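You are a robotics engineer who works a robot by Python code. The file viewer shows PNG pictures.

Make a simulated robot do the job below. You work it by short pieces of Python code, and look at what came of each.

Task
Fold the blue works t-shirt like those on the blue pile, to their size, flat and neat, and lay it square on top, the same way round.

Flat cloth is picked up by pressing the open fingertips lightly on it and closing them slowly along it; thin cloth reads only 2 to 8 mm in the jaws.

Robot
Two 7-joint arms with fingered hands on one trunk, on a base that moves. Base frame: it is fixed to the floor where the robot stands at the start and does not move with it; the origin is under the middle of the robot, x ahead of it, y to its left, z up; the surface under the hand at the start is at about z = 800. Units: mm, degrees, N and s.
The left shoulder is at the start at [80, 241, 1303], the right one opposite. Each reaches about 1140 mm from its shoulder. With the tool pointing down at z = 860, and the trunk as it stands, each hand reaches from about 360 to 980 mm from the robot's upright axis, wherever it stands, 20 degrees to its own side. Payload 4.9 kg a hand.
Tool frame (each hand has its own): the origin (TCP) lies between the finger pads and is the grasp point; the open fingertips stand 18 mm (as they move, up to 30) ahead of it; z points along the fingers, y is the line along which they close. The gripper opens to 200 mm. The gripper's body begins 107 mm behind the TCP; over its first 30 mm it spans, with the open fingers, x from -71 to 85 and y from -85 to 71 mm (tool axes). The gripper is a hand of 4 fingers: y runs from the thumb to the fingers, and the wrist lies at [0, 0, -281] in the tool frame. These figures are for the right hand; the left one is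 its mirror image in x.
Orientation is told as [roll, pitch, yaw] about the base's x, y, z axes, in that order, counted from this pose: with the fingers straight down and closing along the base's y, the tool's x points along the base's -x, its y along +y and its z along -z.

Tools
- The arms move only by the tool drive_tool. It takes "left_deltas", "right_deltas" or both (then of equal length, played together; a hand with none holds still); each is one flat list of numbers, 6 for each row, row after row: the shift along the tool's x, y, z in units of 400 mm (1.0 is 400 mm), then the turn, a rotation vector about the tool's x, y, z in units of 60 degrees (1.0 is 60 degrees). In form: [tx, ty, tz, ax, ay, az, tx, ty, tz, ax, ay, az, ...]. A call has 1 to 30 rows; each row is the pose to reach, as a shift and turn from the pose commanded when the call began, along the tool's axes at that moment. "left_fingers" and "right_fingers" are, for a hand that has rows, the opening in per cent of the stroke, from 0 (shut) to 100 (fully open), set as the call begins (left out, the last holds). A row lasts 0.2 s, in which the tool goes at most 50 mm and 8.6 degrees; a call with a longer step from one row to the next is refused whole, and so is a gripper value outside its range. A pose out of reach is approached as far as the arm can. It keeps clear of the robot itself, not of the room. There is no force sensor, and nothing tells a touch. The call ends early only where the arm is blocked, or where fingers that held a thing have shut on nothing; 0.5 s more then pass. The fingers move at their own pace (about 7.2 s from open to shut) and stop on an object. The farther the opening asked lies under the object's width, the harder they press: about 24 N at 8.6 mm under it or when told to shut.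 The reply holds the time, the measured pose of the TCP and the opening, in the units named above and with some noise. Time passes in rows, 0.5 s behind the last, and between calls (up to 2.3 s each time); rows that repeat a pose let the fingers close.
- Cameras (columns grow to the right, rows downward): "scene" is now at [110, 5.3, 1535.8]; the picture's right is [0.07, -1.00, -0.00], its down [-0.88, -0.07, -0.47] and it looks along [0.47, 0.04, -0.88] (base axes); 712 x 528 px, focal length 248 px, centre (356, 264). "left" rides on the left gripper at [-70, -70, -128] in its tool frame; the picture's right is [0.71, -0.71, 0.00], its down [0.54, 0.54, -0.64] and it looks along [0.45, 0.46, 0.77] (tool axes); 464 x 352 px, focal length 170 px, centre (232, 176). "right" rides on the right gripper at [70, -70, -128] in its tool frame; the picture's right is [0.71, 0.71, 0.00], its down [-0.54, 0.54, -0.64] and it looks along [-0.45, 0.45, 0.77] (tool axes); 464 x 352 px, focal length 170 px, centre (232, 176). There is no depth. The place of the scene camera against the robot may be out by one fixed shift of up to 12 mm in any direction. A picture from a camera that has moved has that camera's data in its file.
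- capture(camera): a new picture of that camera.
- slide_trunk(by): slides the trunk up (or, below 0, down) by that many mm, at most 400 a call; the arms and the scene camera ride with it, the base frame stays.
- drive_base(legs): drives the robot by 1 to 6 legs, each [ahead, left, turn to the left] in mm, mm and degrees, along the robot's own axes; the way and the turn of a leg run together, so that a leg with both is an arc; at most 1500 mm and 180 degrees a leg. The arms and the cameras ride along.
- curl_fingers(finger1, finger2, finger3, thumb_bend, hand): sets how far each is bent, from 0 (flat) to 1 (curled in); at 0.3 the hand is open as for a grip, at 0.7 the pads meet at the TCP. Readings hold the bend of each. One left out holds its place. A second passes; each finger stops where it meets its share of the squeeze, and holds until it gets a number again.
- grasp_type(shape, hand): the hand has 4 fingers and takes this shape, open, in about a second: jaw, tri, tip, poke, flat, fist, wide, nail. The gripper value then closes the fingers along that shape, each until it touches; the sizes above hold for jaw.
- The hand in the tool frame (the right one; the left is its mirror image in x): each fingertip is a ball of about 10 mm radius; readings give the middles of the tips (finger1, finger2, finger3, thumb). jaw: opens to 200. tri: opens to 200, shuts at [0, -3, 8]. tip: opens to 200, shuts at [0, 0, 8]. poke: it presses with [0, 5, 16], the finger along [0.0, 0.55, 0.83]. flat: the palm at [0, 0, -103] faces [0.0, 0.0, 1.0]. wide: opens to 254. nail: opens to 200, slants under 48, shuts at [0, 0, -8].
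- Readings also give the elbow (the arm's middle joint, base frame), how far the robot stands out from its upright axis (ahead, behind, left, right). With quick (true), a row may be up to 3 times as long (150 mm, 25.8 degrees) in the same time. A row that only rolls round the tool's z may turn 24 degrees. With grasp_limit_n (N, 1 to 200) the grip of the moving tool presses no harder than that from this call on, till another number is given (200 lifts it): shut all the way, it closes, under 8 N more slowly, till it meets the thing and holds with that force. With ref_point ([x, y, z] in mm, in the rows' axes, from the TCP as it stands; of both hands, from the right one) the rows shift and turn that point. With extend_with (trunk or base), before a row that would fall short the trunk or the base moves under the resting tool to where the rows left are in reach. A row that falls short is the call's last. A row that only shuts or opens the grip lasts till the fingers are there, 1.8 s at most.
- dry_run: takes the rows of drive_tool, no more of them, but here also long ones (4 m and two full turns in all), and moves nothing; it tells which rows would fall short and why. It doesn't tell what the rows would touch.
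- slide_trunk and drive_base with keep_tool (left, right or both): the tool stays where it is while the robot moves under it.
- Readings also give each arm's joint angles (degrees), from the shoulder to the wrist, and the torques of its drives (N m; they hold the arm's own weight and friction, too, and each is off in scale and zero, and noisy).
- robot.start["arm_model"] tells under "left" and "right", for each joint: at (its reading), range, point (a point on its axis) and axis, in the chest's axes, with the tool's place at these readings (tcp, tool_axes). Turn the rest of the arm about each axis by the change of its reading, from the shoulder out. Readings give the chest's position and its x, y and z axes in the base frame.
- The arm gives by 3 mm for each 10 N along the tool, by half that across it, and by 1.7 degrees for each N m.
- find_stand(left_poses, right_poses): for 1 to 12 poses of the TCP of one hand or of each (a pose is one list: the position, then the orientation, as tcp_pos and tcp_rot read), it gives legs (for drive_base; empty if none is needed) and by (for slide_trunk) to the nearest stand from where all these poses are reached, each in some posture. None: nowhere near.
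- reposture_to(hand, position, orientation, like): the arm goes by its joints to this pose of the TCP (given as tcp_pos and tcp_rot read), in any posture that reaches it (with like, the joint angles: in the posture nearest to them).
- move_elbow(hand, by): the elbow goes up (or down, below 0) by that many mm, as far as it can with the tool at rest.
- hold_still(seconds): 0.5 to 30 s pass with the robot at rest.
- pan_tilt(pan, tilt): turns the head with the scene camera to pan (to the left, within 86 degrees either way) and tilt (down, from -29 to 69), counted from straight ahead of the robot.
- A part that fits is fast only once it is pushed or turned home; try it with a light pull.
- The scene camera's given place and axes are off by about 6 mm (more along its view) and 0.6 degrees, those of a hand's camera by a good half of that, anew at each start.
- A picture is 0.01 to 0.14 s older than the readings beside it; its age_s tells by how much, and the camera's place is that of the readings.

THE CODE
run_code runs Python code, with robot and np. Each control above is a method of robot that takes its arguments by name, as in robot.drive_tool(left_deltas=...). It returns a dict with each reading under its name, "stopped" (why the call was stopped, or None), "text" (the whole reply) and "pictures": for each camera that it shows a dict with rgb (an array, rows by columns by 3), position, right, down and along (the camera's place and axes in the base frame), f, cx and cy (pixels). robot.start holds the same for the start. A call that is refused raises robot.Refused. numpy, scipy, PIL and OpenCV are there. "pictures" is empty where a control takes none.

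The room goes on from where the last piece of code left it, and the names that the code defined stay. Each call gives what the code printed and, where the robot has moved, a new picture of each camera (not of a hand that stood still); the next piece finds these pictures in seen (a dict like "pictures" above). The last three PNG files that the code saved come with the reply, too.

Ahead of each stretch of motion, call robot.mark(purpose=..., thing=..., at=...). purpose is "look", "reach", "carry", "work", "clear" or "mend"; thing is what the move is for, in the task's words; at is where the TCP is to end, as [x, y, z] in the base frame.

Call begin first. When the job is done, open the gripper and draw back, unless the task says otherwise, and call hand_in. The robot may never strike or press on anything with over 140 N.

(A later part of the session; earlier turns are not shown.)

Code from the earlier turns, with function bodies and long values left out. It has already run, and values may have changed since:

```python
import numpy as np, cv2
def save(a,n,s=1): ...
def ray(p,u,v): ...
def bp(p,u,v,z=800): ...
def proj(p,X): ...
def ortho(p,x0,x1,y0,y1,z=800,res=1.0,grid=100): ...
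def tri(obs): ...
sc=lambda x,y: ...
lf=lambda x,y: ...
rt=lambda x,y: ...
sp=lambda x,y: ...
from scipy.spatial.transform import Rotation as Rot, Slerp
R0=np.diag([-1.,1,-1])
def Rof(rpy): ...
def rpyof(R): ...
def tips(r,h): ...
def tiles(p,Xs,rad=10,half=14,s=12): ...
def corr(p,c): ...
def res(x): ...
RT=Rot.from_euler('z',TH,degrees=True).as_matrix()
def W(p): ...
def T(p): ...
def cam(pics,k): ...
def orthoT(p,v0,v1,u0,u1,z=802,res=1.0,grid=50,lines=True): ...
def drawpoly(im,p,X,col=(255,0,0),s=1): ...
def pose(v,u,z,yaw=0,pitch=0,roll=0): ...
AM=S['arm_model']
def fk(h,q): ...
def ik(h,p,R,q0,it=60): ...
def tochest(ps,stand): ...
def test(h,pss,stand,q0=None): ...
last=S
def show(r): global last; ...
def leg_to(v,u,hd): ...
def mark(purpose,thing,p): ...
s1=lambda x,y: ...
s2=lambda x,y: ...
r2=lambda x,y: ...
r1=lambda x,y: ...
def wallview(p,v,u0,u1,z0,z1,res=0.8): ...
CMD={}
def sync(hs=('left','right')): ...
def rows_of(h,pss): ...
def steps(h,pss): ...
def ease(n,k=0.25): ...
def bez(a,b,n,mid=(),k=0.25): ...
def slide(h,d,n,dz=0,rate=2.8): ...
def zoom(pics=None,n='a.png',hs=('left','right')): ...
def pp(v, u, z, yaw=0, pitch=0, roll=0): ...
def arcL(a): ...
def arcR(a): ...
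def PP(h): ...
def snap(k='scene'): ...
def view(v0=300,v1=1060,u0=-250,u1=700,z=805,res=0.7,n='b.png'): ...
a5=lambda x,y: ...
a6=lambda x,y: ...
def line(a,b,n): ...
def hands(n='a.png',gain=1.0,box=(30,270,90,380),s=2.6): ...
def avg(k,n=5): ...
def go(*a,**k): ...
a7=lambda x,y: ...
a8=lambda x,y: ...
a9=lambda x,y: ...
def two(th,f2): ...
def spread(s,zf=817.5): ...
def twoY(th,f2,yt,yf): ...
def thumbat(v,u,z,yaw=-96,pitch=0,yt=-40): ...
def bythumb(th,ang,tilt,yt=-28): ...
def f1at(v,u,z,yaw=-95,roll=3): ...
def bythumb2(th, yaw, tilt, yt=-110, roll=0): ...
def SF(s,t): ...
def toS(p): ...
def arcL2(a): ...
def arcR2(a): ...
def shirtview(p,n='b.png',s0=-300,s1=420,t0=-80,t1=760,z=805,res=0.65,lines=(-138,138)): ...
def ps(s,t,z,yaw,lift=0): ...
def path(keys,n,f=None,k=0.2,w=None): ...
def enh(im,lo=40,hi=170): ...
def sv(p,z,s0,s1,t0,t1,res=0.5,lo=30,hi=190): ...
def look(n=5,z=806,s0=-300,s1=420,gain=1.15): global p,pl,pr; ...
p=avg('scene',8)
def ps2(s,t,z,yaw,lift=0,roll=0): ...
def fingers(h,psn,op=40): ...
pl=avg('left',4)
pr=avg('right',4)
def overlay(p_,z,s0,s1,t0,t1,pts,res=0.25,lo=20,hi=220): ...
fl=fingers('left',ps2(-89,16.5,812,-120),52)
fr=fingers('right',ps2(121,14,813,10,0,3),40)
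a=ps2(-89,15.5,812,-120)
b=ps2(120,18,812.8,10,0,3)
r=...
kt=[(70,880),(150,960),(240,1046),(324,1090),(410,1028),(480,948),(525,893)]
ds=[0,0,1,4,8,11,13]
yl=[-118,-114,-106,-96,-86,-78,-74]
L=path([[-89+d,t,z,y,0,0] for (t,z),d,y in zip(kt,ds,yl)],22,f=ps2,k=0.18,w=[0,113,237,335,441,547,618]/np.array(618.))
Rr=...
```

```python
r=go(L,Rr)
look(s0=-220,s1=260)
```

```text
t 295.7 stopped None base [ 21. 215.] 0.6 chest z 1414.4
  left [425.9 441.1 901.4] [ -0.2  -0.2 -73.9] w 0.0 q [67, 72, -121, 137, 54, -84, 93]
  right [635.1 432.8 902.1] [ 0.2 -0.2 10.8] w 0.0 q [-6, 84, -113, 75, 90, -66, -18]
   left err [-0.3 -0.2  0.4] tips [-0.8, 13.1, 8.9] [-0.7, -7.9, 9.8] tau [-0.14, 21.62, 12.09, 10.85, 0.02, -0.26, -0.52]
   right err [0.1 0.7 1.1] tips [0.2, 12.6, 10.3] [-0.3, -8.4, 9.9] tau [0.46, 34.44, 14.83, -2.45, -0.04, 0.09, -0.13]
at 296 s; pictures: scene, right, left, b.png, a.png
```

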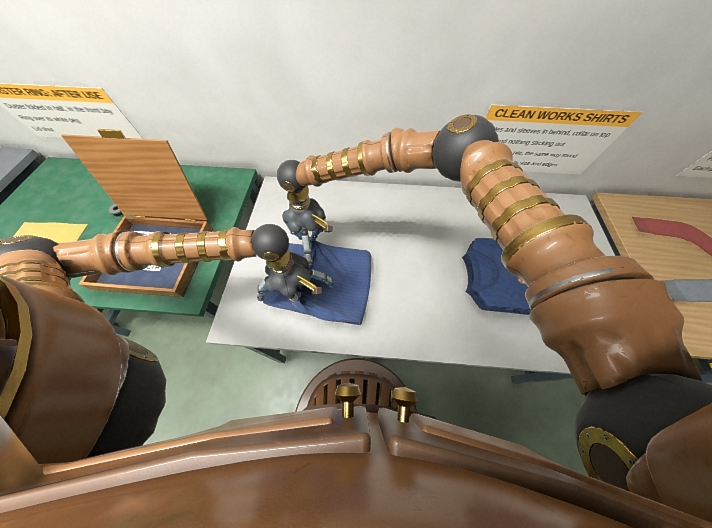

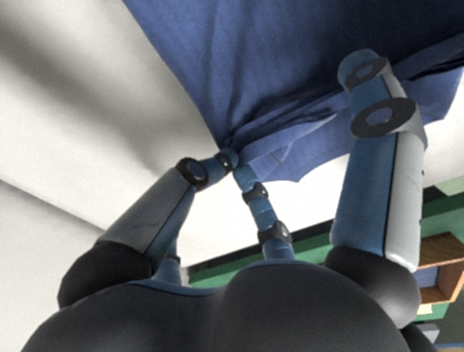

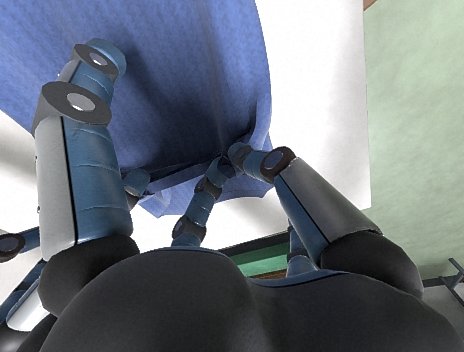

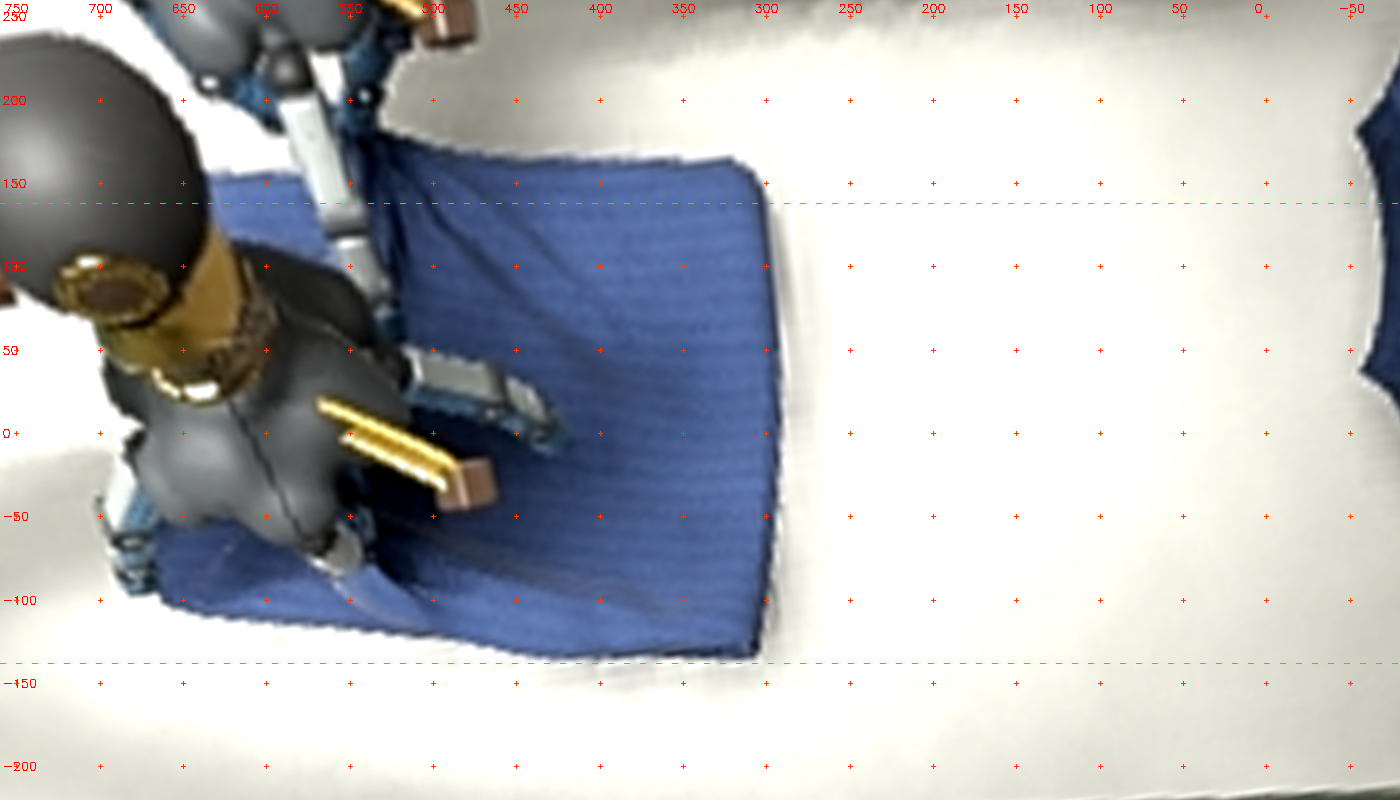

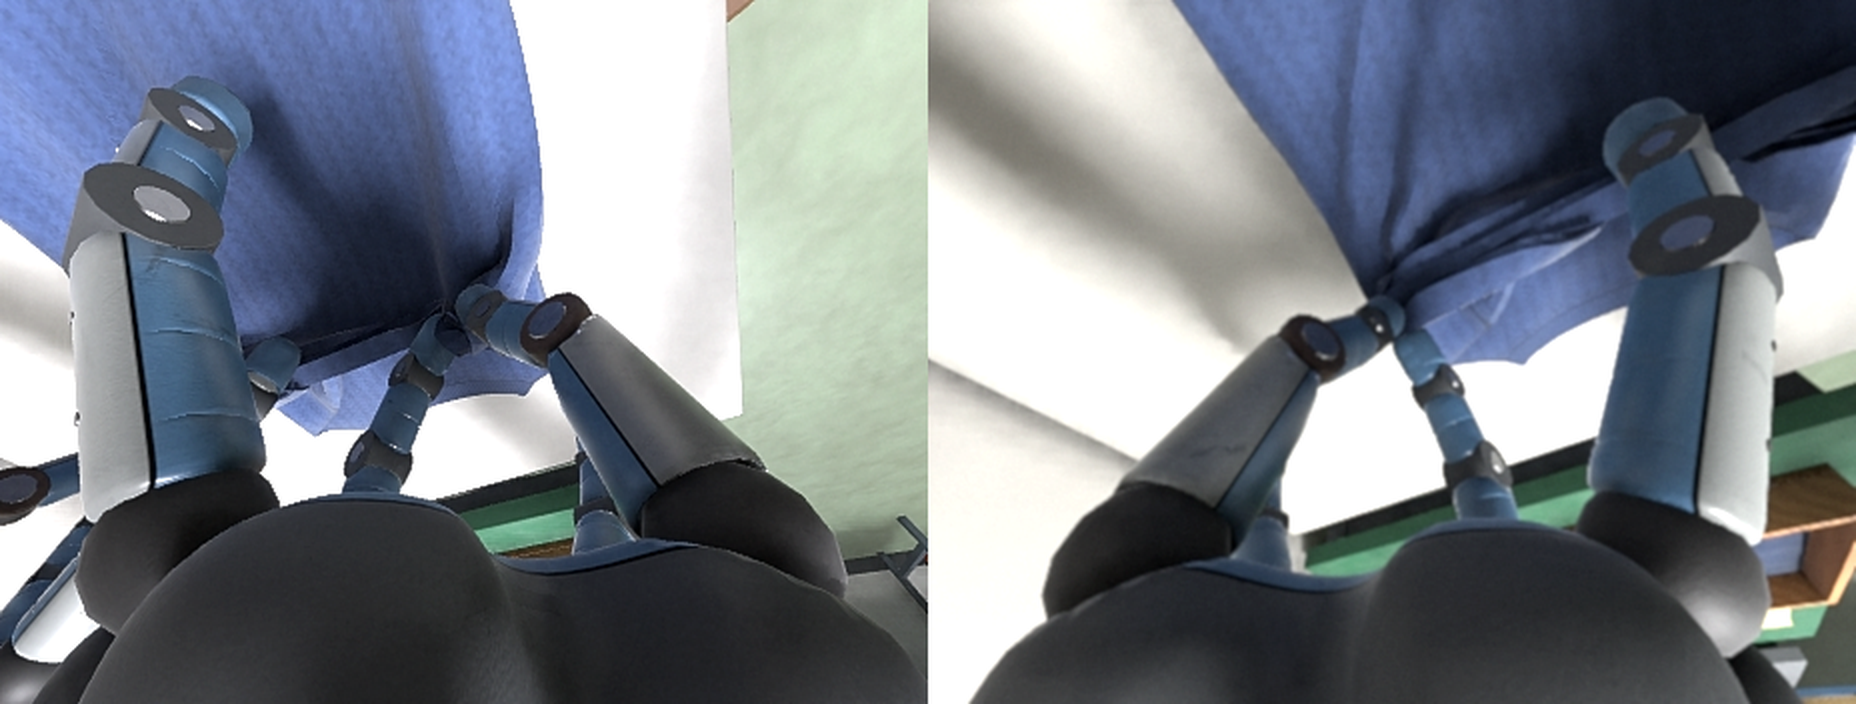

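```python
L=path([[-76,525,893,-74,0,0],[-73,570,866,-72,0,0],[-71,606,846,-70,0,0]],7,f=ps2)
Rr=path([[133,527,893,11,0,0],[134,570,866,11,0,0],[135,604,846,11,0,0]],7,f=ps2)
r=go(L,Rr)
look(s0=-220,s1=260,z=812)
```

```text
t 297.8 stopped None base [ 21. 215.] 0.6 chest z 1416.0
  left [435.2 522.4 853.9] [  0.    0.  -70.2] w 0.0 q [76, 74, -127, 130, 52, -75, 84]
  right [640.6 509.3 854.7] [ 0.1 -0.1 10.8] w 0.0 q [-18, 78, -111, 55, 91, -66, -25]
   left err [-0.4  0.5 -0.1] tips [-0.8, 13.1, 8.9] [-0.7, -7.9, 9.8] tau [-0.77, 22.4, 12.68, 10.86, 0.0, -0.49, -0.37]
   right err [-0.6  0.4  0.7] tips [0.2, 12.6, 10.3] [-0.3, -8.4, 9.9] tau [0.8, 37.82, 12.26, -2.15, -0.18, 0.18, -0.05]
at 298 s; pictures: scene, right, left, b.png, a.png
```

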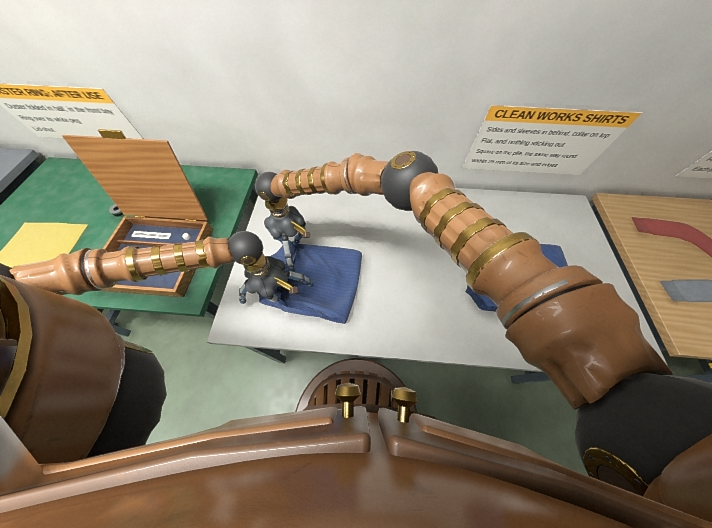

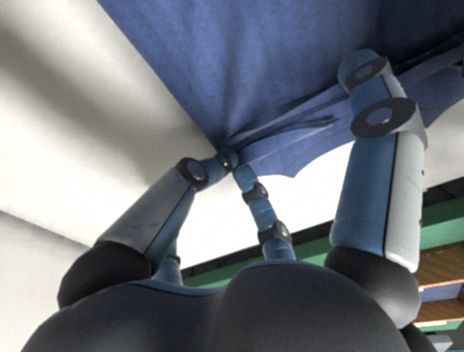

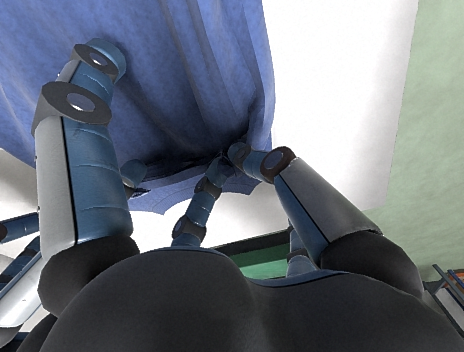

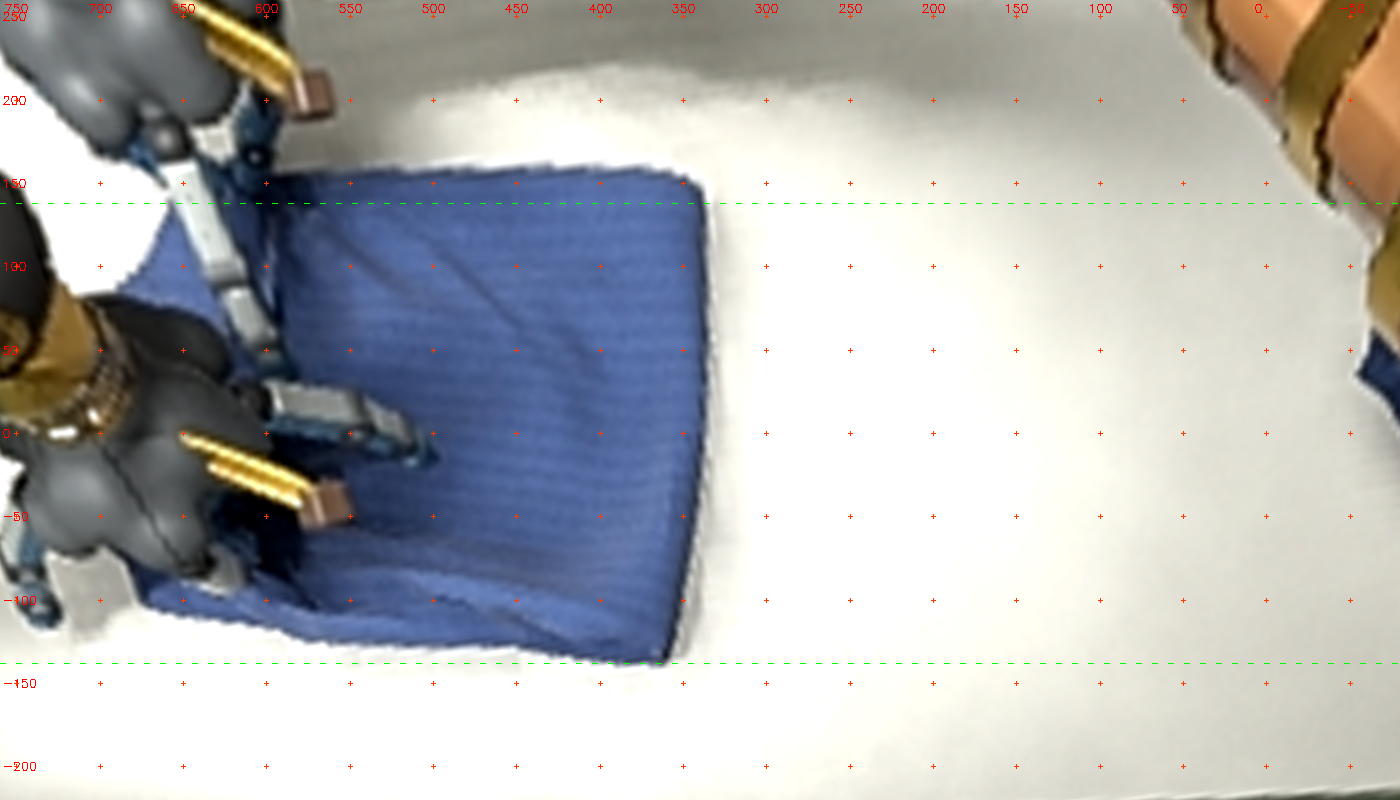

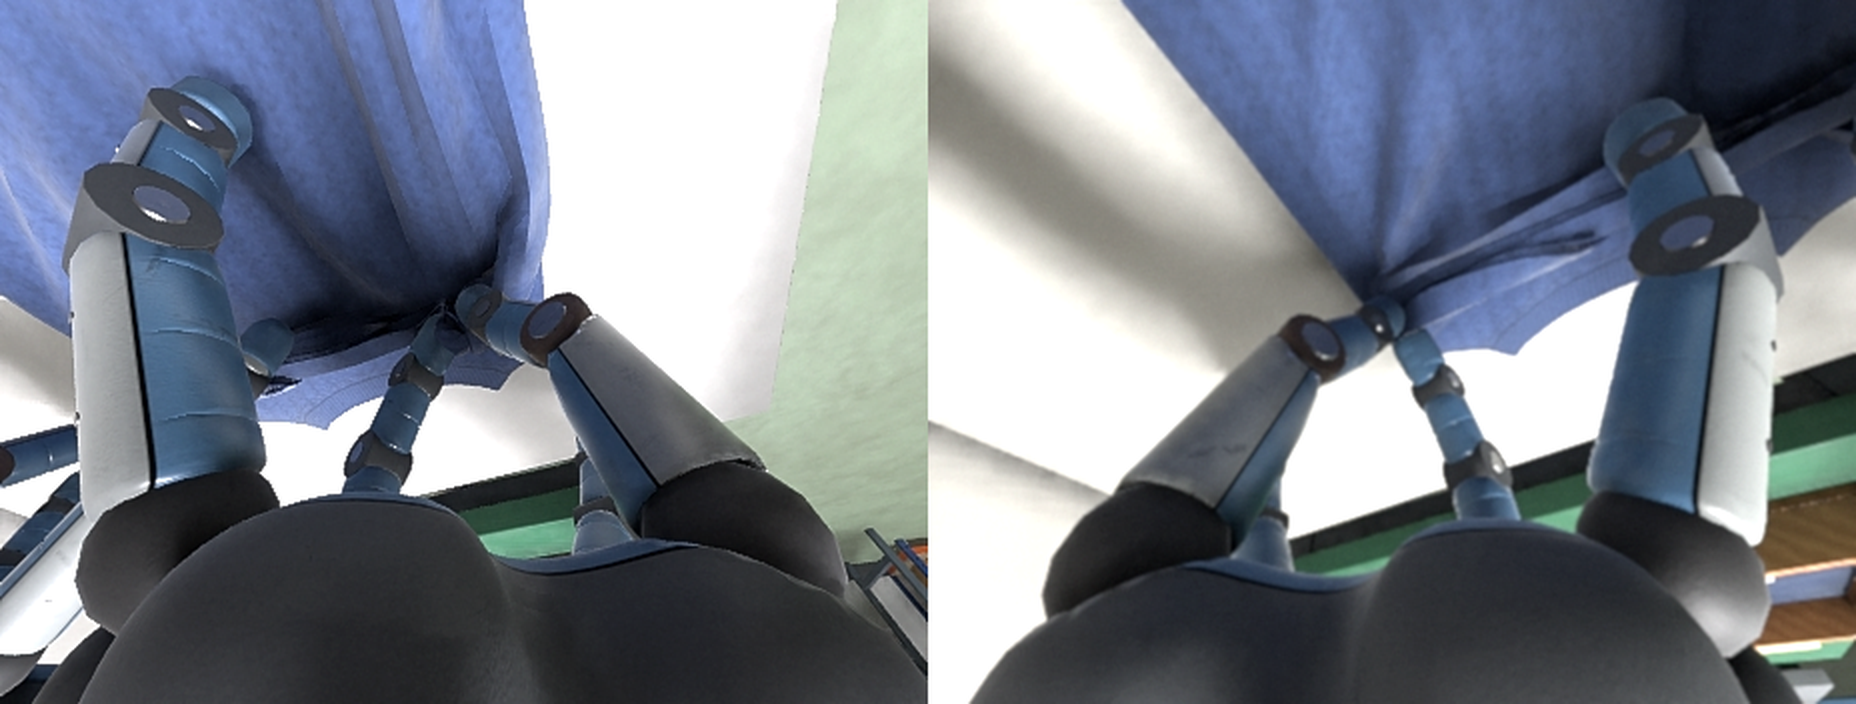

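```python
pl=avg('left',6);pr=avg('right',6)
save(np.hstack([sv(pl,804,-160,200,480,760,0.35,20,230),sv(pr,804,-160,200,480,760,0.35,20,230)]),'a.png')
save(np.hstack([sv(p,z,-180,200,300,720,0.45,20,200) for z in (804,825)]),'b.png')
```

```text
at 298 s; pictures: a.png, b.png
```

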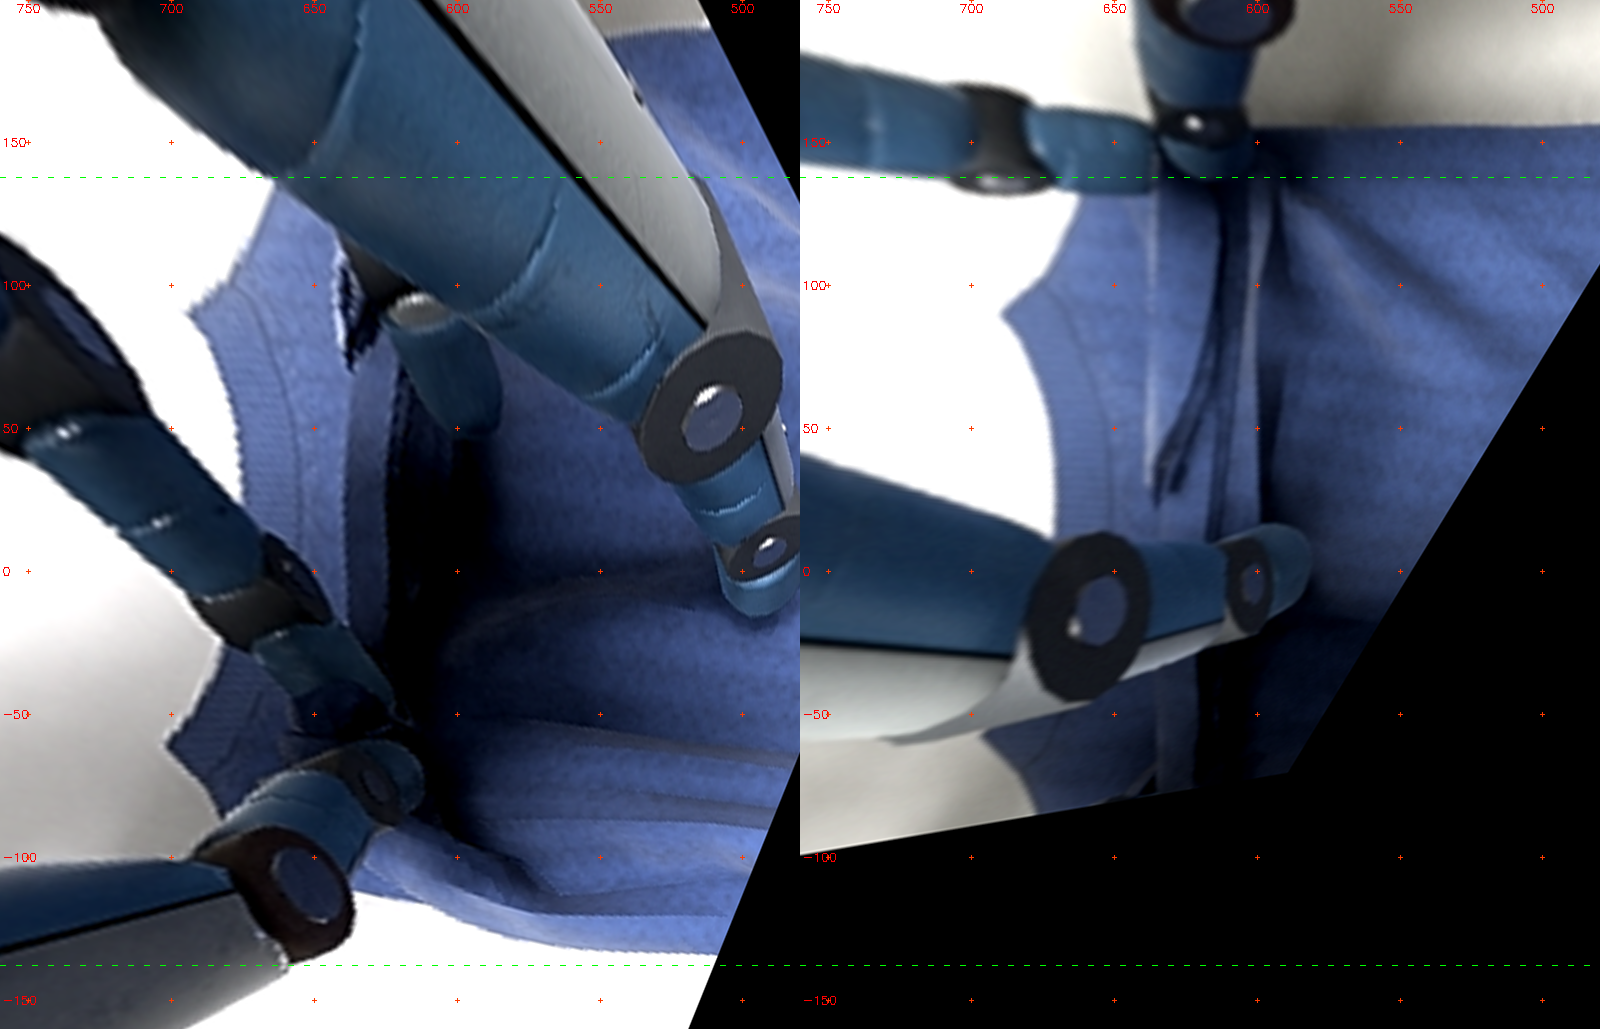

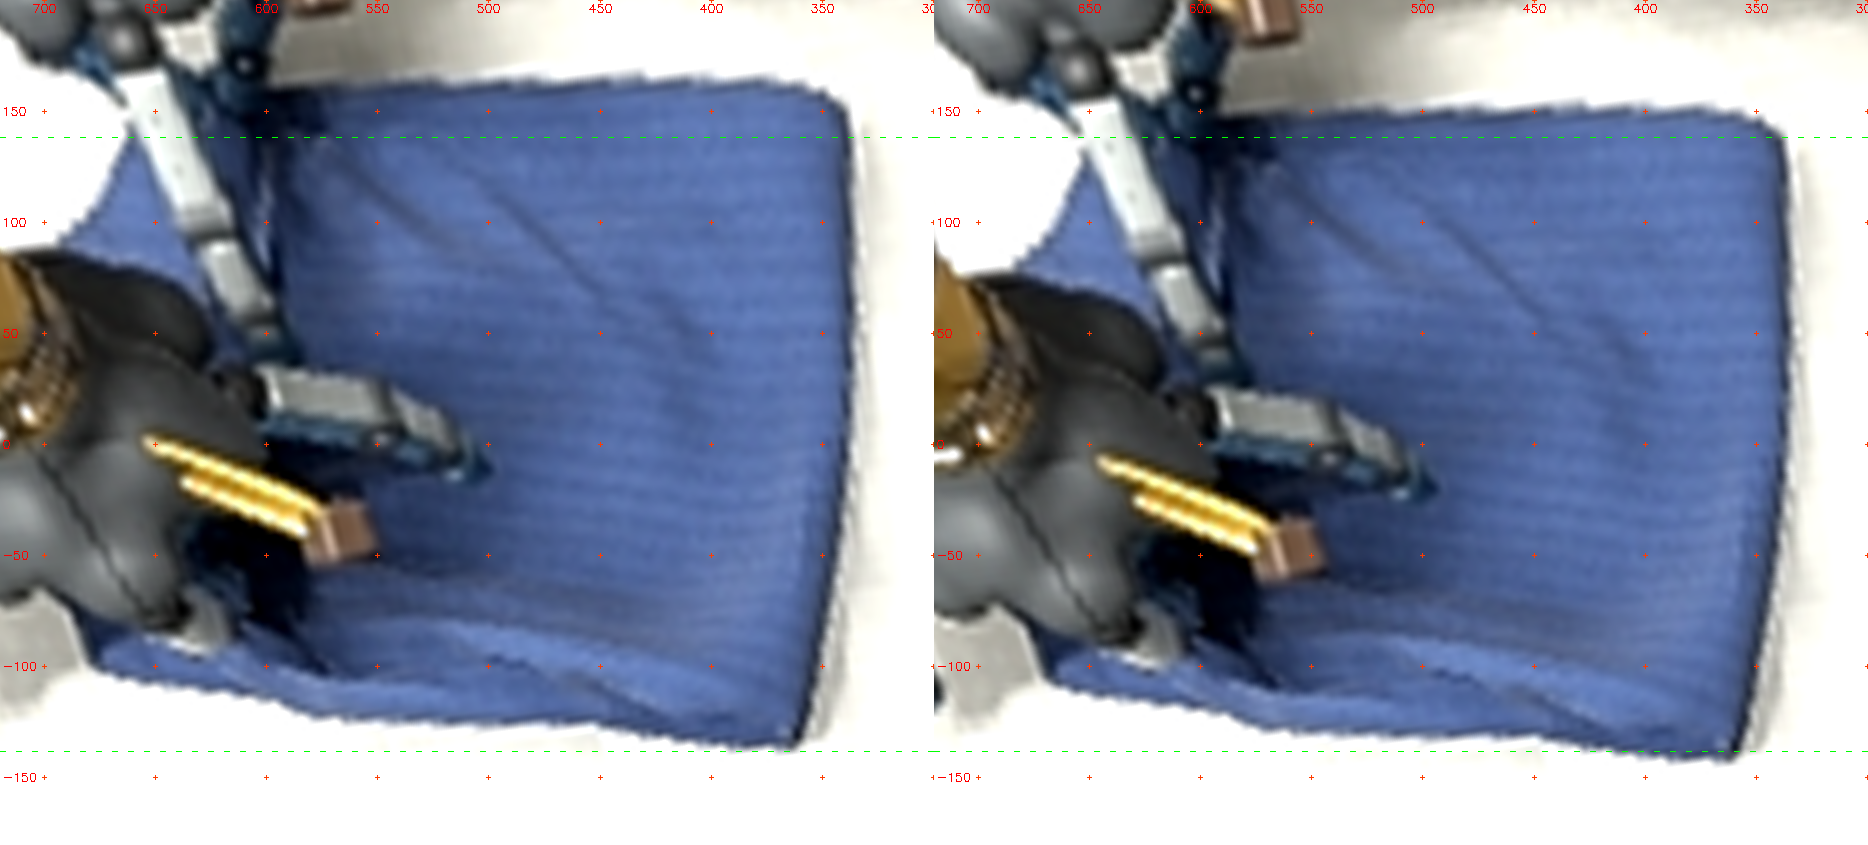

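```python
mark('clear','blue works t-shirt (hem)',list(SF(-90,600))+[910])
r=go(line(CMD['left'],ps2(-71,597,840,-70),4),line(CMD['right'],ps2(134,601,838,11),4),lf=44,rf=44)
hands('c.png',1.3,(0,280,60,400),2.4)
L=path([[-71,597,840,-70,0,0],[-74,604,860,-70,0,0],[-84,606,890,-72,0,0],[-105,580,930,-80,0,0]],9,f=ps2,k=0.2)
Rr=path([[134,601,838,11,0,0],[132,630,838,11,0,0],[134,645,872,13,0,0],[150,600,935,25,0,0]],9,f=ps2,k=0.2)
print(steps('left',L),steps('right',Rr))
r=go(L,Rr)
look(s0=-220,s1=260,z=812)
```

```text
t 299.1 stopped None base [ 21. 215.] 0.6 chest z 1416.0
  left [435.  513.6 848.3] [  0.    0.1 -70.2] w 43.6 q [75, 73, -127, 130, 52, -76, 85]
  right [639.9 506.7 846.5] [ 0.2 -0.1 10.7] w 43.9 q [-18, 77, -111, 55, 91, -65, -25]
   left err [-0.   0.6  0.3] tips [0.0, 32.3, 9.0] [-0.3, -32.3, 8.1] tau [-0.06, 22.23, 12.63, 12.28, 0.04, -0.06, -0.45]
   right err [-0.1  0.8  0.5] tips [0.1, 31.8, 8.2] [-0.1, -32.2, 8.1] tau [0.44, 36.9, 12.82, -2.39, 0.05, 0.03, -0.13]
(np.float64(21.7), np.float64(3.5)) (np.float64(34.3), np.float64(5.4))
t 301.6 stopped None base [ 21. 215.] 0.6 chest z 1416.1
  left [399.9 498.9 938.2] [ -0.2  -0.1 -79.8] w 43.2 q [75, 80, -122, 142, 58, -80, 83]
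  right [655.3 504.8 944. ] [-0.1 -0.2 25.2] w 43.9 q [-15, 85, -109, 62, 94, -71, -38]
   left err [-0.3  1.1  0.2] tips [0.7, 32.9, 7.7] [-0.3, -32.3, 8.1] tau [-1.12, 21.37, 11.65, 9.54, 0.06, -0.28, -0.39]
   right err [-0.6  0.7  1. ] tips [0.1, 31.8, 8.2] [-0.1, -32.2, 8.1] tau [0.24, 36.76, 13.99, -2.34, -0.03, 0.06, -0.05]
at 302 s; pictures: scene, right, left, c.png, b.png, a.png
```

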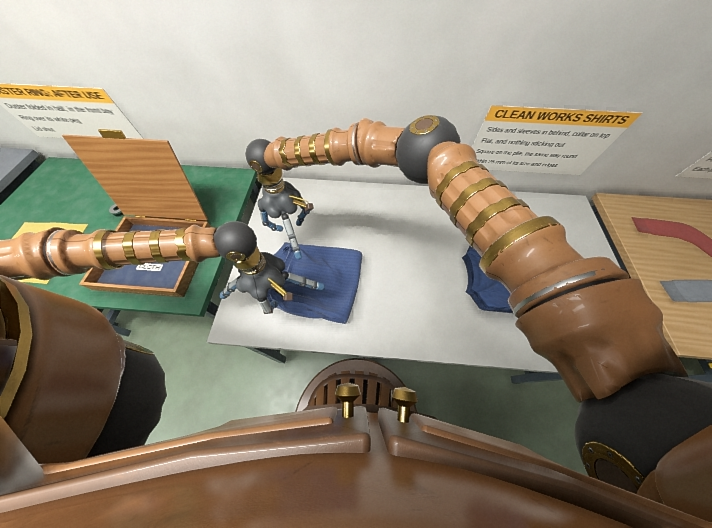

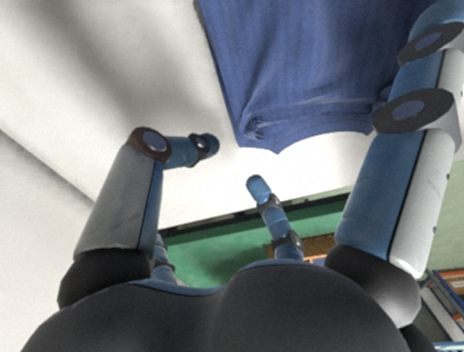

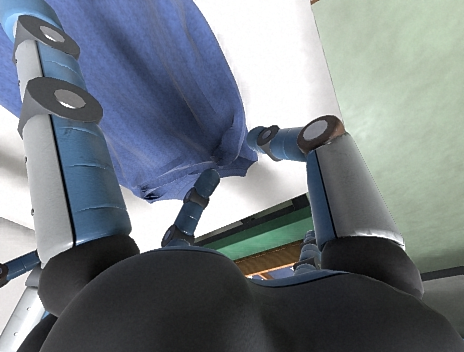

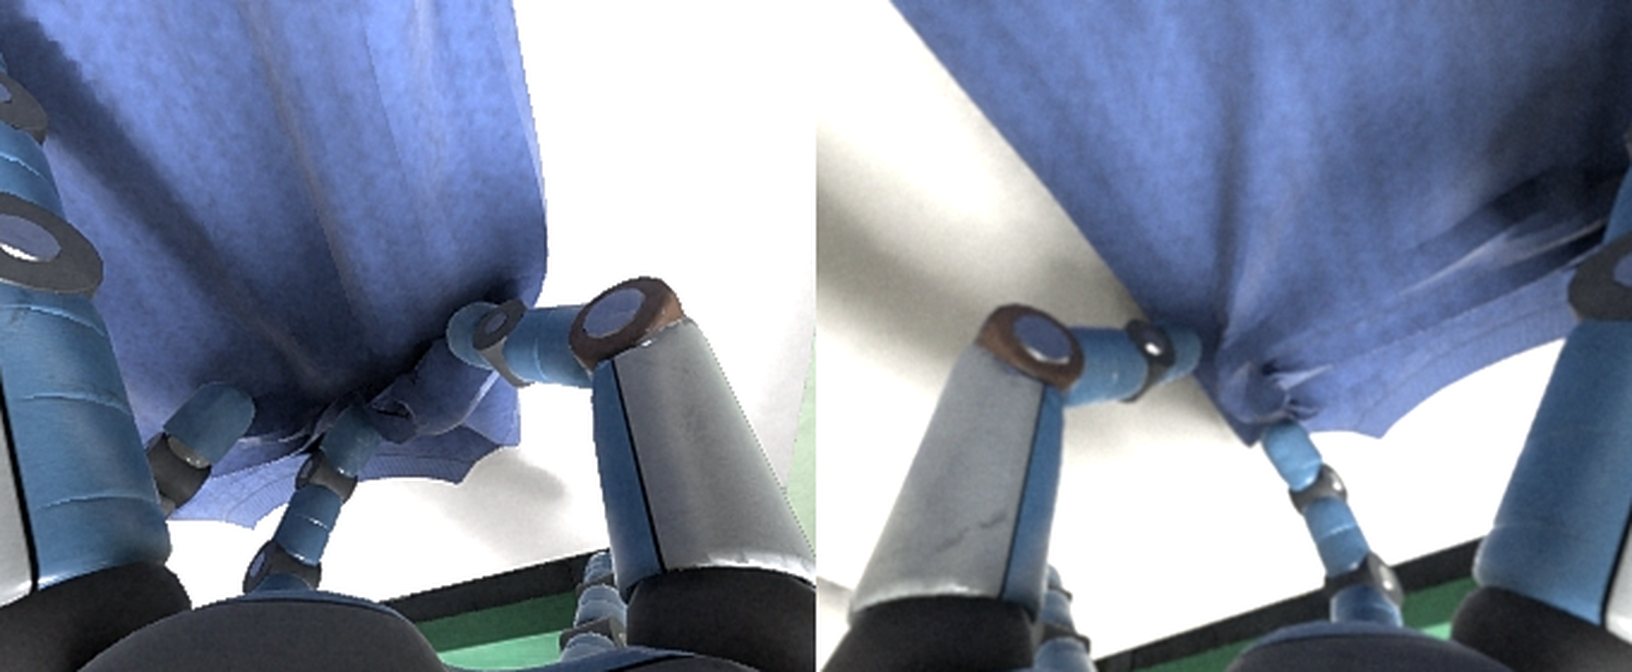

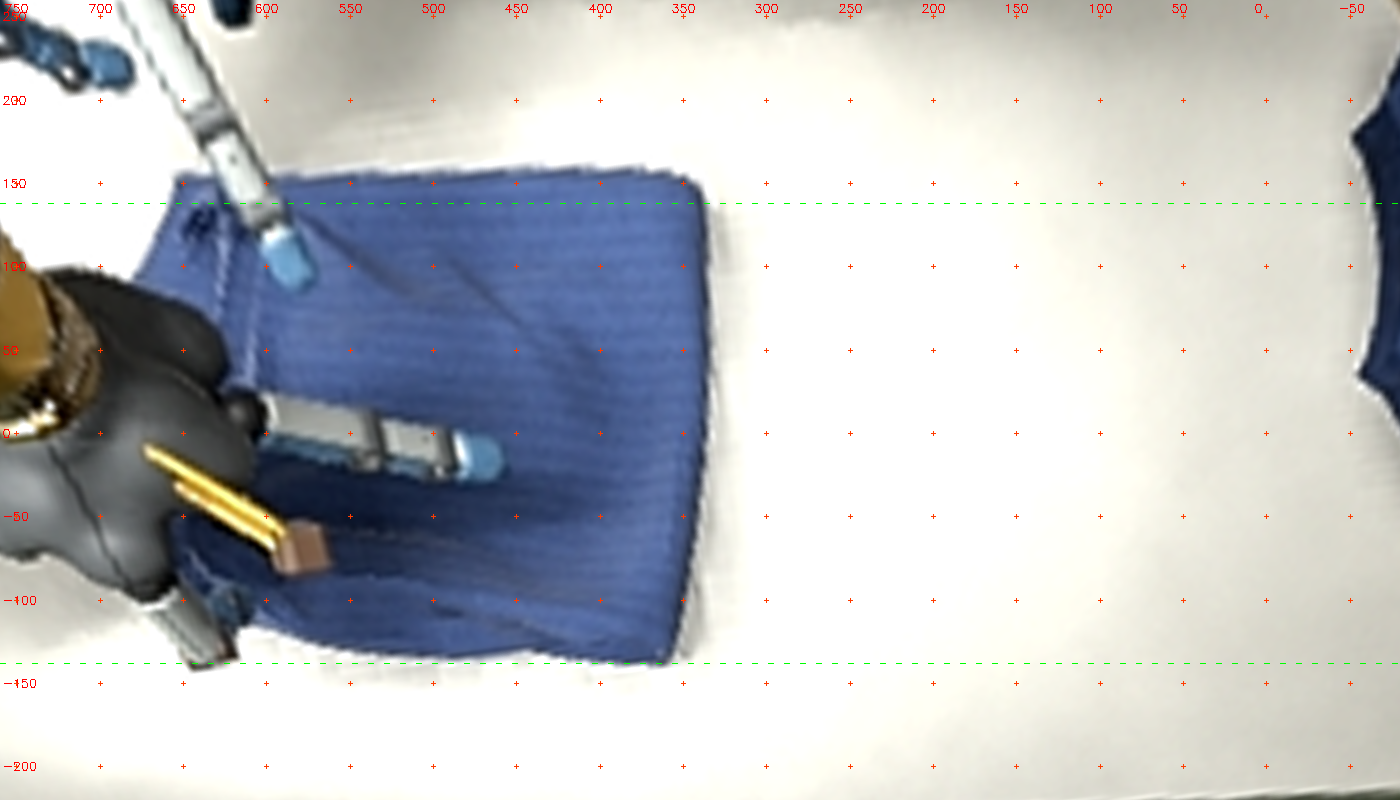

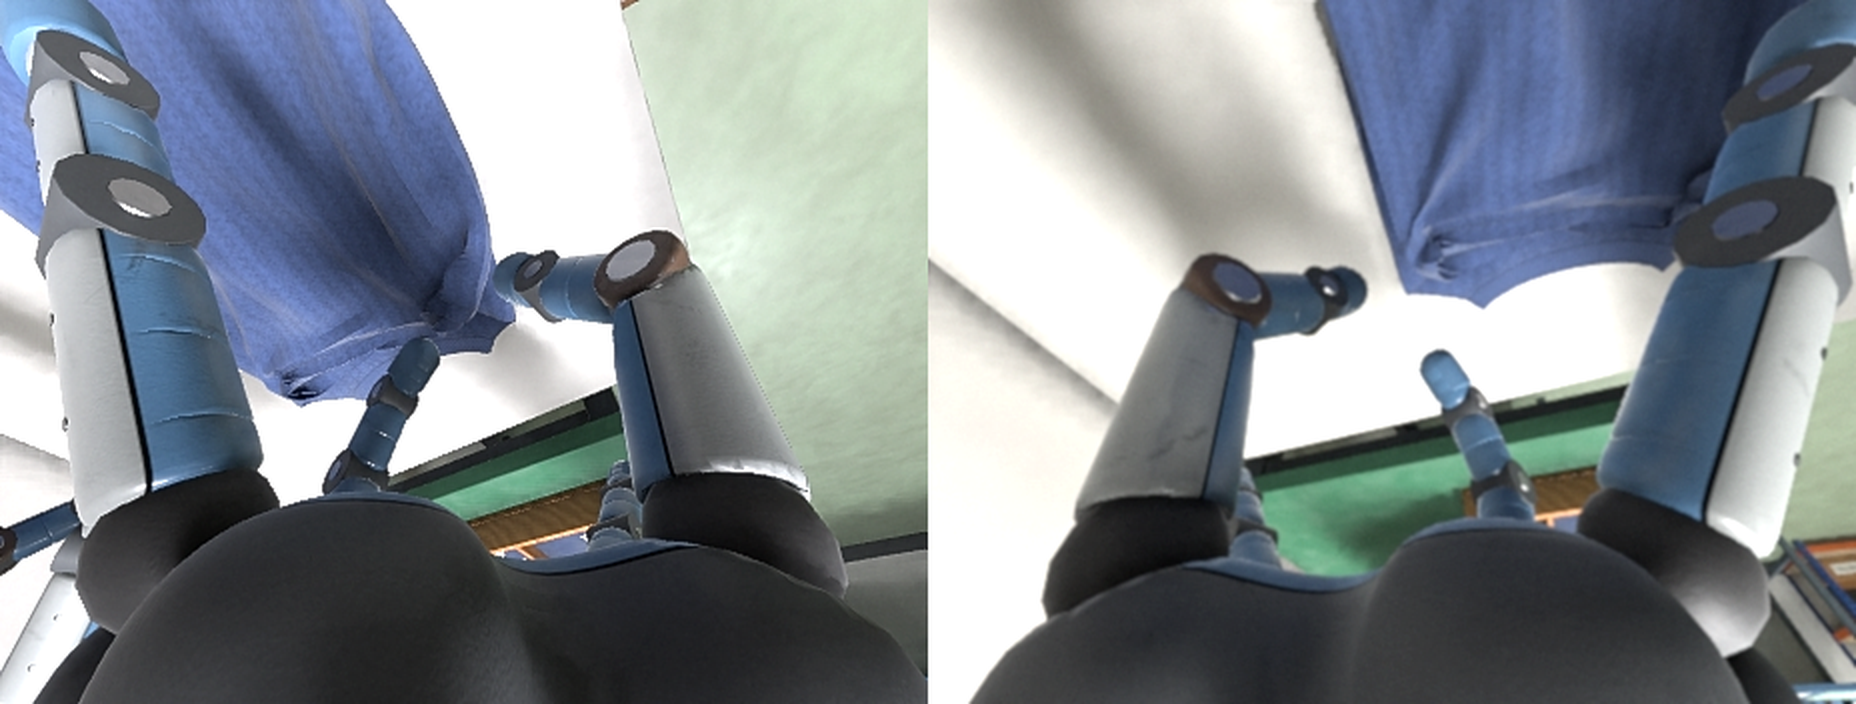

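```python
def pt(v,u,z,yaw,lift=0,roll=0):
    R=RT@Rot.from_euler('z',yaw,degrees=True).as_matrix()@Rot.from_euler('x',roll,degrees=True).as_matrix()@Rot.from_euler('y',-lift,degrees=True).as_matrix()@R0
    return W([v,u,z])-R@[0,0,8],R
print([ (j.get('range')) for j in (AM['left']['joints'] if 'joints' in AM['left'] else [])] or AM['left'])
pn=SF(-116,374);pf=SF(126,356);print(pn,pf,np.linalg.norm(pn-pf),np.degrees(np.arctan2(*(pf-pn)[::-1])))
def pair(cv,cu,z,th,half=121.5,aL=-30,aR=14,lift=12,roll=0):
    d=np.array([np.cos(np.radians(th)),np.sin(np.radians(th))]);c=np.array([cv,cu])
    return pt(*(c-half*d),z,th+aL,lift,roll),pt(*(c+half*d),z,th+aR,-lift,roll)
c0=(pn+pf)/2
st1=(21,15,0,114);st2=(21,15,0,250);st3=(21,-330,0,250)
seq=[(st1,pair(*c0,816,-1,lift=3,roll=7)),(st1,pair(c0[0]+20,c0[1]+40,1050,-1)),(st2,pair(c0[0]+20,c0[1]+40,1190,-1)),(st2,pair(560,200,1230,-45)),(st2,pair(575,150,1230,-90)),
 (st3,pair(575,-195,1230,-90)),(st3,pair(575,-150,1230,-135)),(st3,pair(575,-120,1200,-180)),(st3,pair(575,-320,1040,-180,roll=-15)),(st3,pair(575,-488,880,-180,roll=-30))]
ql=last['left_joint angles'];qr=last['right_joint angles']
for st,(a,b) in seq:
    ql=test('left',[a],st,ql);qr=test('right',[b],st,qr)
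```

```text
{'at': [50.42, 77.25, -67.49, 112.58, 85.86, -115.31, 148.69], 'range': [[-107.0, 107.0], [-66.0, 124.0], [-147.0, 147.0], [2.0, 147.0], [-164.0, 164.0], [-115.0, 115.0], [-172.0, 172.0]], 'point': [[73.5, 241.2, 110.8], [74.0, 241.1, 0.5], [157.5, 342.0, -28.8], [384.0, 555.6, -81.4], [481.6, 474.1, -26.7], [612.5, 257.4, 94.5], [613.2, 257.4, 24.5]], 'axis': [[-0.0046, 0.0002, 1.0], [0.7707, -0.6372, 0.0037], [-0.6225, -0.7517, 0.2179], [0.1693, -0.4012, -0.9002], [-0.4665, 0.772, -0.4318], [-0.8537, -0.5207, -0.0086], [-0.0098, -0.0005, 1.0]], 'slides': [False, False, False, False, False, False, False], 'tcp': [615.3, 257.5, -186.2], 'tool_axes': [[-1.0, -0.0012, -0.0098], [-0.0012, 1.0, 0.0005], [0.0098, 0.0005, -1.0]]}
[378.19641142 292.67574641] [618.88509737 261.74103366] 242.66849816158668 -7.323836436119189
l [376. 279. 824.] [  85.   60. -137.  136.   29.  -87.  126.] 0.0 0.0 elbow [ 136.  609. -250.]
r [621. 274. 824.] [ -11.   74. -111.   61.   92.  -60.  -30.] 0.0 0.0 elbow [ 485. -121. -135.]
l [ 396.  320. 1058.] [  91.   76. -102.  146.   73.  -85.  114.] 31.9 5.4 elbow [ 104.  675. -113.]
r [ 642.  315. 1058.] [ -20.   88. -102.   48.  107.  -87.  -36.] 0.0 0.0 elbow [479. -48. -19.]
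l [ 396.  320. 1198.] [  91.   78. -102.  146.   74.  -84.  114.] 32.5 5.6 elbow [ 108.  677. -102.]
r [ 642.  315. 1198.] [ -20.   89. -102.   48.  107.  -87.  -36.] 0.0 0.0 elbow [480. -49. -17.]
l [ 474.  288. 1238.] [ 80.  83. -94. 140.  86. -81.  76.] 0.0 0.0 elbow [196. 670. -56.]
r [ 647.  113. 1238.] [  14.   96. -102.   89.  109.  -75.   12.] 0.0 0.0 elbow [ 516. -308.   40.]
l [ 576.  273. 1238.] [ 64.  85. -92. 119.  95. -86.  25.] 0.0 0.0 elbow [307. 623. -42.]
r [ 575.   27. 1238.] [  30.  104. -106.  116.  101.  -59.   66.] 0.0 0.0 elbow [ 472. -425.   98.]
l [ 576.  -72. 1238.] [ 64.  85. -92. 119.  95. -86.  25.] 0.0 0.0 elbow [307. 623. -42.]
r [ 575. -318. 1238.] [  30.  104. -106.  116.  101.  -59.   66.] 0.0 0.0 elbow [ 472. -425.   98.]
l [ 663.  -64. 1238.] [ 51.  86. -92.  99.  97. -94. -26.] 0.0 0.0 elbow [387. 562. -29.]
r [ 488. -237. 1238.] [  16.  110. -109.  127.   85.  -55.  142.] 0.0 0.0 elbow [ 491. -323.  146.]
l [ 698. -121. 1208.] [ 39.  86. -95.  93.  91. -96. -66.] 0.0 0.0 elbow [447. 489. -33.]
r [ 452. -120. 1208.] [  -2.   54.  -73.  115.   48. -114.  171.] 16.3 4.2 elbow [ 441. -190. -254.]
l [ 697. -323. 1048.] [   9.   77. -106.   75.   78.  -91.  -48.] 0.0 0.0 elbow [ 509.  268. -107.]
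r [ 452. -322. 1048.] [  59.   38. -111.  132.   36.  -92.  150.] 0.2 0.0 elbow [ 247. -448. -358.]
l [ 696. -492.  887.] [ -34.   63. -105.   18.   73.  -83.  -56.] 34.1 2.4 elbow [ 379.  -12. -210.]
r [ 453. -492.  887.] [  86.   54. -133.  113.   61.  -48.  117.] 0.0 0.0 elbow [ 128. -585. -283.]
at 302 s; pictures: none, as the robot has not moved
```

```python
def pair(cv,cu,z,th,half=121.5,aL=-30,aR=14,liftL=0,liftR=0,roll=0):
    d=np.array([np.cos(np.radians(th)),np.sin(np.radians(th))]);c=np.array([cv,cu])
    return pt(*(c-half*d),z,th+aL,liftL,roll),pt(*(c+half*d),z,th+aR,-liftR,roll)
def run(seq):
    ql=last['left_joint angles'];qr=last['right_joint angles']
    for st,(a,b) in seq:
        ql=test('left',[a],st,ql);qr=test('right',[b],st,qr)
st1=(-30,110,0,114);st3=(15,-330,-30,114)
seq=[(st1,pair(*c0,816,-7,aL=-24,aR=20,roll=7)),(st1,pair(c0[0]+30,c0[1]+40,1000,-7,aL=-24,aR=20)),(st1,pair(540,280,1175,-15,aL=-24,aR=20)),(st1,pair(545,180,1190,-60,aL=-24,aR=20)),(st1,pair(545,140,1190,-100,aL=-24,aR=20)),
 (st3,pair(510,-580,1190,-130,aL=-24,aR=20)),(st3,pair(575,-300,1190,-160,aL=-24,aR=20)),(st3,pair(575,-130,1180,-180,aL=-24,aR=20)),(st3,pair(575,-320,1040,-180,aL=-24,aR=20,roll=-15,liftL=6,liftR=6)),(st3,pair(575,-488,880,-180,aL=-24,aR=20,roll=-30,liftL=10,liftR=10))]
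run(seq)
```

```text
l [377. 291. 824.] [  66.   53. -126.  128.   36.  -95.  133.] 0.0 0.0 elbow [ 245.  542. -286.]
r [619. 261. 824.] [   2.   76. -114.   71.   88.  -57.  -32.] 0.0 0.0 elbow [ 505. -220. -122.]
l [ 408.  332. 1008.] [  68.   60. -100.  139.   63. -106.  128.] 0.1 0.0 elbow [ 255.  584. -226.]
r [ 649.  302. 1008.] [  -3.   90. -108.   70.   96.  -73.  -30.] 0.0 0.0 elbow [ 518. -175.  -13.]
l [ 423.  311. 1183.] [  55.   72.  -73.  139.   91. -114.  133.] 0.0 0.0 elbow [ 355.  569. -122.]
r [ 657.  249. 1183.] [   5.  102. -100.   79.  105.  -82.  -23.] 0.0 0.0 elbow [ 514. -238.   91.]
l [ 484.  285. 1198.] [  48.   75.  -72.  129.   90. -113.   85.] 0.0 0.0 elbow [ 394.  539. -102.]
r [ 606.   75. 1198.] [  28.  110. -100.  104.  108.  -76.   22.] 0.0 0.0 elbow [ 464. -406.  149.]
l [ 566.  260. 1198.] [  42.   77.  -73.  116.   86. -111.   38.] 0.0 0.0 elbow [429. 503. -83.]
r [ 524.   20. 1198.] [  38.  118. -101.  120.  110.  -68.   65.] 0.0 0.0 elbow [ 413. -456.  202.]
l [ 588. -487. 1198.] [  43.   77.  -73.  119.   87. -111.   40.] 0.0 0.0 elbow [423. 509. -87.]
r [ 432. -673. 1198.] [  39.  118. -100.  123.  110.  -67.   68.] 0.0 0.0 elbow [ 407. -458.  209.]
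l [ 689. -258. 1198.] [  72.   75.  -71.  121.   86. -114.  -18.] 0.0 0.0 elbow [ 249.  642. -103.]
r [ 461. -342. 1198.] [  -6.  121. -107.  111.  116.  -65.  126.] 0.2 0.0 elbow [ 457. -163.  222.]
l [ 696. -130. 1188.] [  87.   74.  -72.  121.   85. -114.  -53.] 0.0 0.0 elbow [ 137.  671. -112.]
r [ 454. -130. 1188.] [ -34.  117. -114.   90.  119.  -68.  153.] 0.0 0.0 elbow [390.  18. 187.]
l [ 696. -322. 1048.] [  58.   71.  -89.  111.   70. -113.  -32.] 0.0 0.0 elbow [ 334.  579. -141.]
r [ 453. -322. 1048.] [  -5.  111. -122.  116.  101.  -37.  151.] 0.0 0.0 elbow [ 493. -168.  144.]
l [ 696. -492.  887.] [  24.   65.  -96.   74.   62. -109.  -28.] 0.0 0.0 elbow [ 461.  368. -189.]
r [ 454. -492.  887.] [  21.   89. -130.  108.  107.  -27.  110.] 0.0 0.0 elbow [ 504. -368.  -29.]
at 302 s; pictures: none, as the robot has not moved
```

```python
mark('reach','folded blue works t-shirt (fold corners)',list(SF(-118,372))+[865])
r=show(robot.drive_base(legs=[leg_to(-20,20,0)]));sync()
if not r['stopped']:
    a=ps2(-118,372,868,-20.3,0,7);b=ps2(125,355.5,868,32.7,0,7)
    L=bez(CMD['left'],a,10);Rr=bez(CMD['right'],b,10)
    print(steps('left',L),steps('right',Rr))
    # least gap between the hands' fingers along the way
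    def segs(h,psn,op=40):
        p_,R=psn;o=op/2+10;out=[]
        for tip,kn in (([146,0,-13],[55,0,-100]),([-146,0,-13],[-55,0,-100]),([0,o,8],[0,65,-60]),([0,-o,8],[0,-65,-60])):
            out+=[p_+R@(np.array(tip)*(1-w)+np.array(kn)*w) for w in np.linspace(0,1,12)]
        out.append(p_+R@np.array([70 if h=='right' else -70,-70,-128]));return np.array(out)
    def gap(A,B,op=40): return np.linalg.norm(segs('left',A,op)[:,None]-segs('right',B,op)[None],axis=2).min().round()
    print([gap(A,B) for A,B in zip([CMD['left']]+L,[CMD['right']]+Rr)])
```

```text
t 303.6 stopped None base [-19.  18.] -0.2 chest z 1416.1
  left [362.7 296.6 938.5] [ -0.2   0.  -80.7] w 43.2 q [75, 80, -122, 142, 58, -80, 84]
  right [618.8 299.  944.8] [ 0.  -0.1 24.1] w 43.9 q [-15, 85, -109, 62, 94, -71, -38]
(np.float64(8.0), np.float64(7.6)) (np.float64(9.9), np.float64(1.4))
[np.float64(97.0), np.float64(101.0), np.float64(103.0), np.float64(85.0), np.float64(64.0), np.float64(42.0), np.float64(18.0), np.float64(12.0), np.float64(32.0), np.float64(46.0), np.float64(53.0)]
at 304 s; pictures: scene, right, left
```

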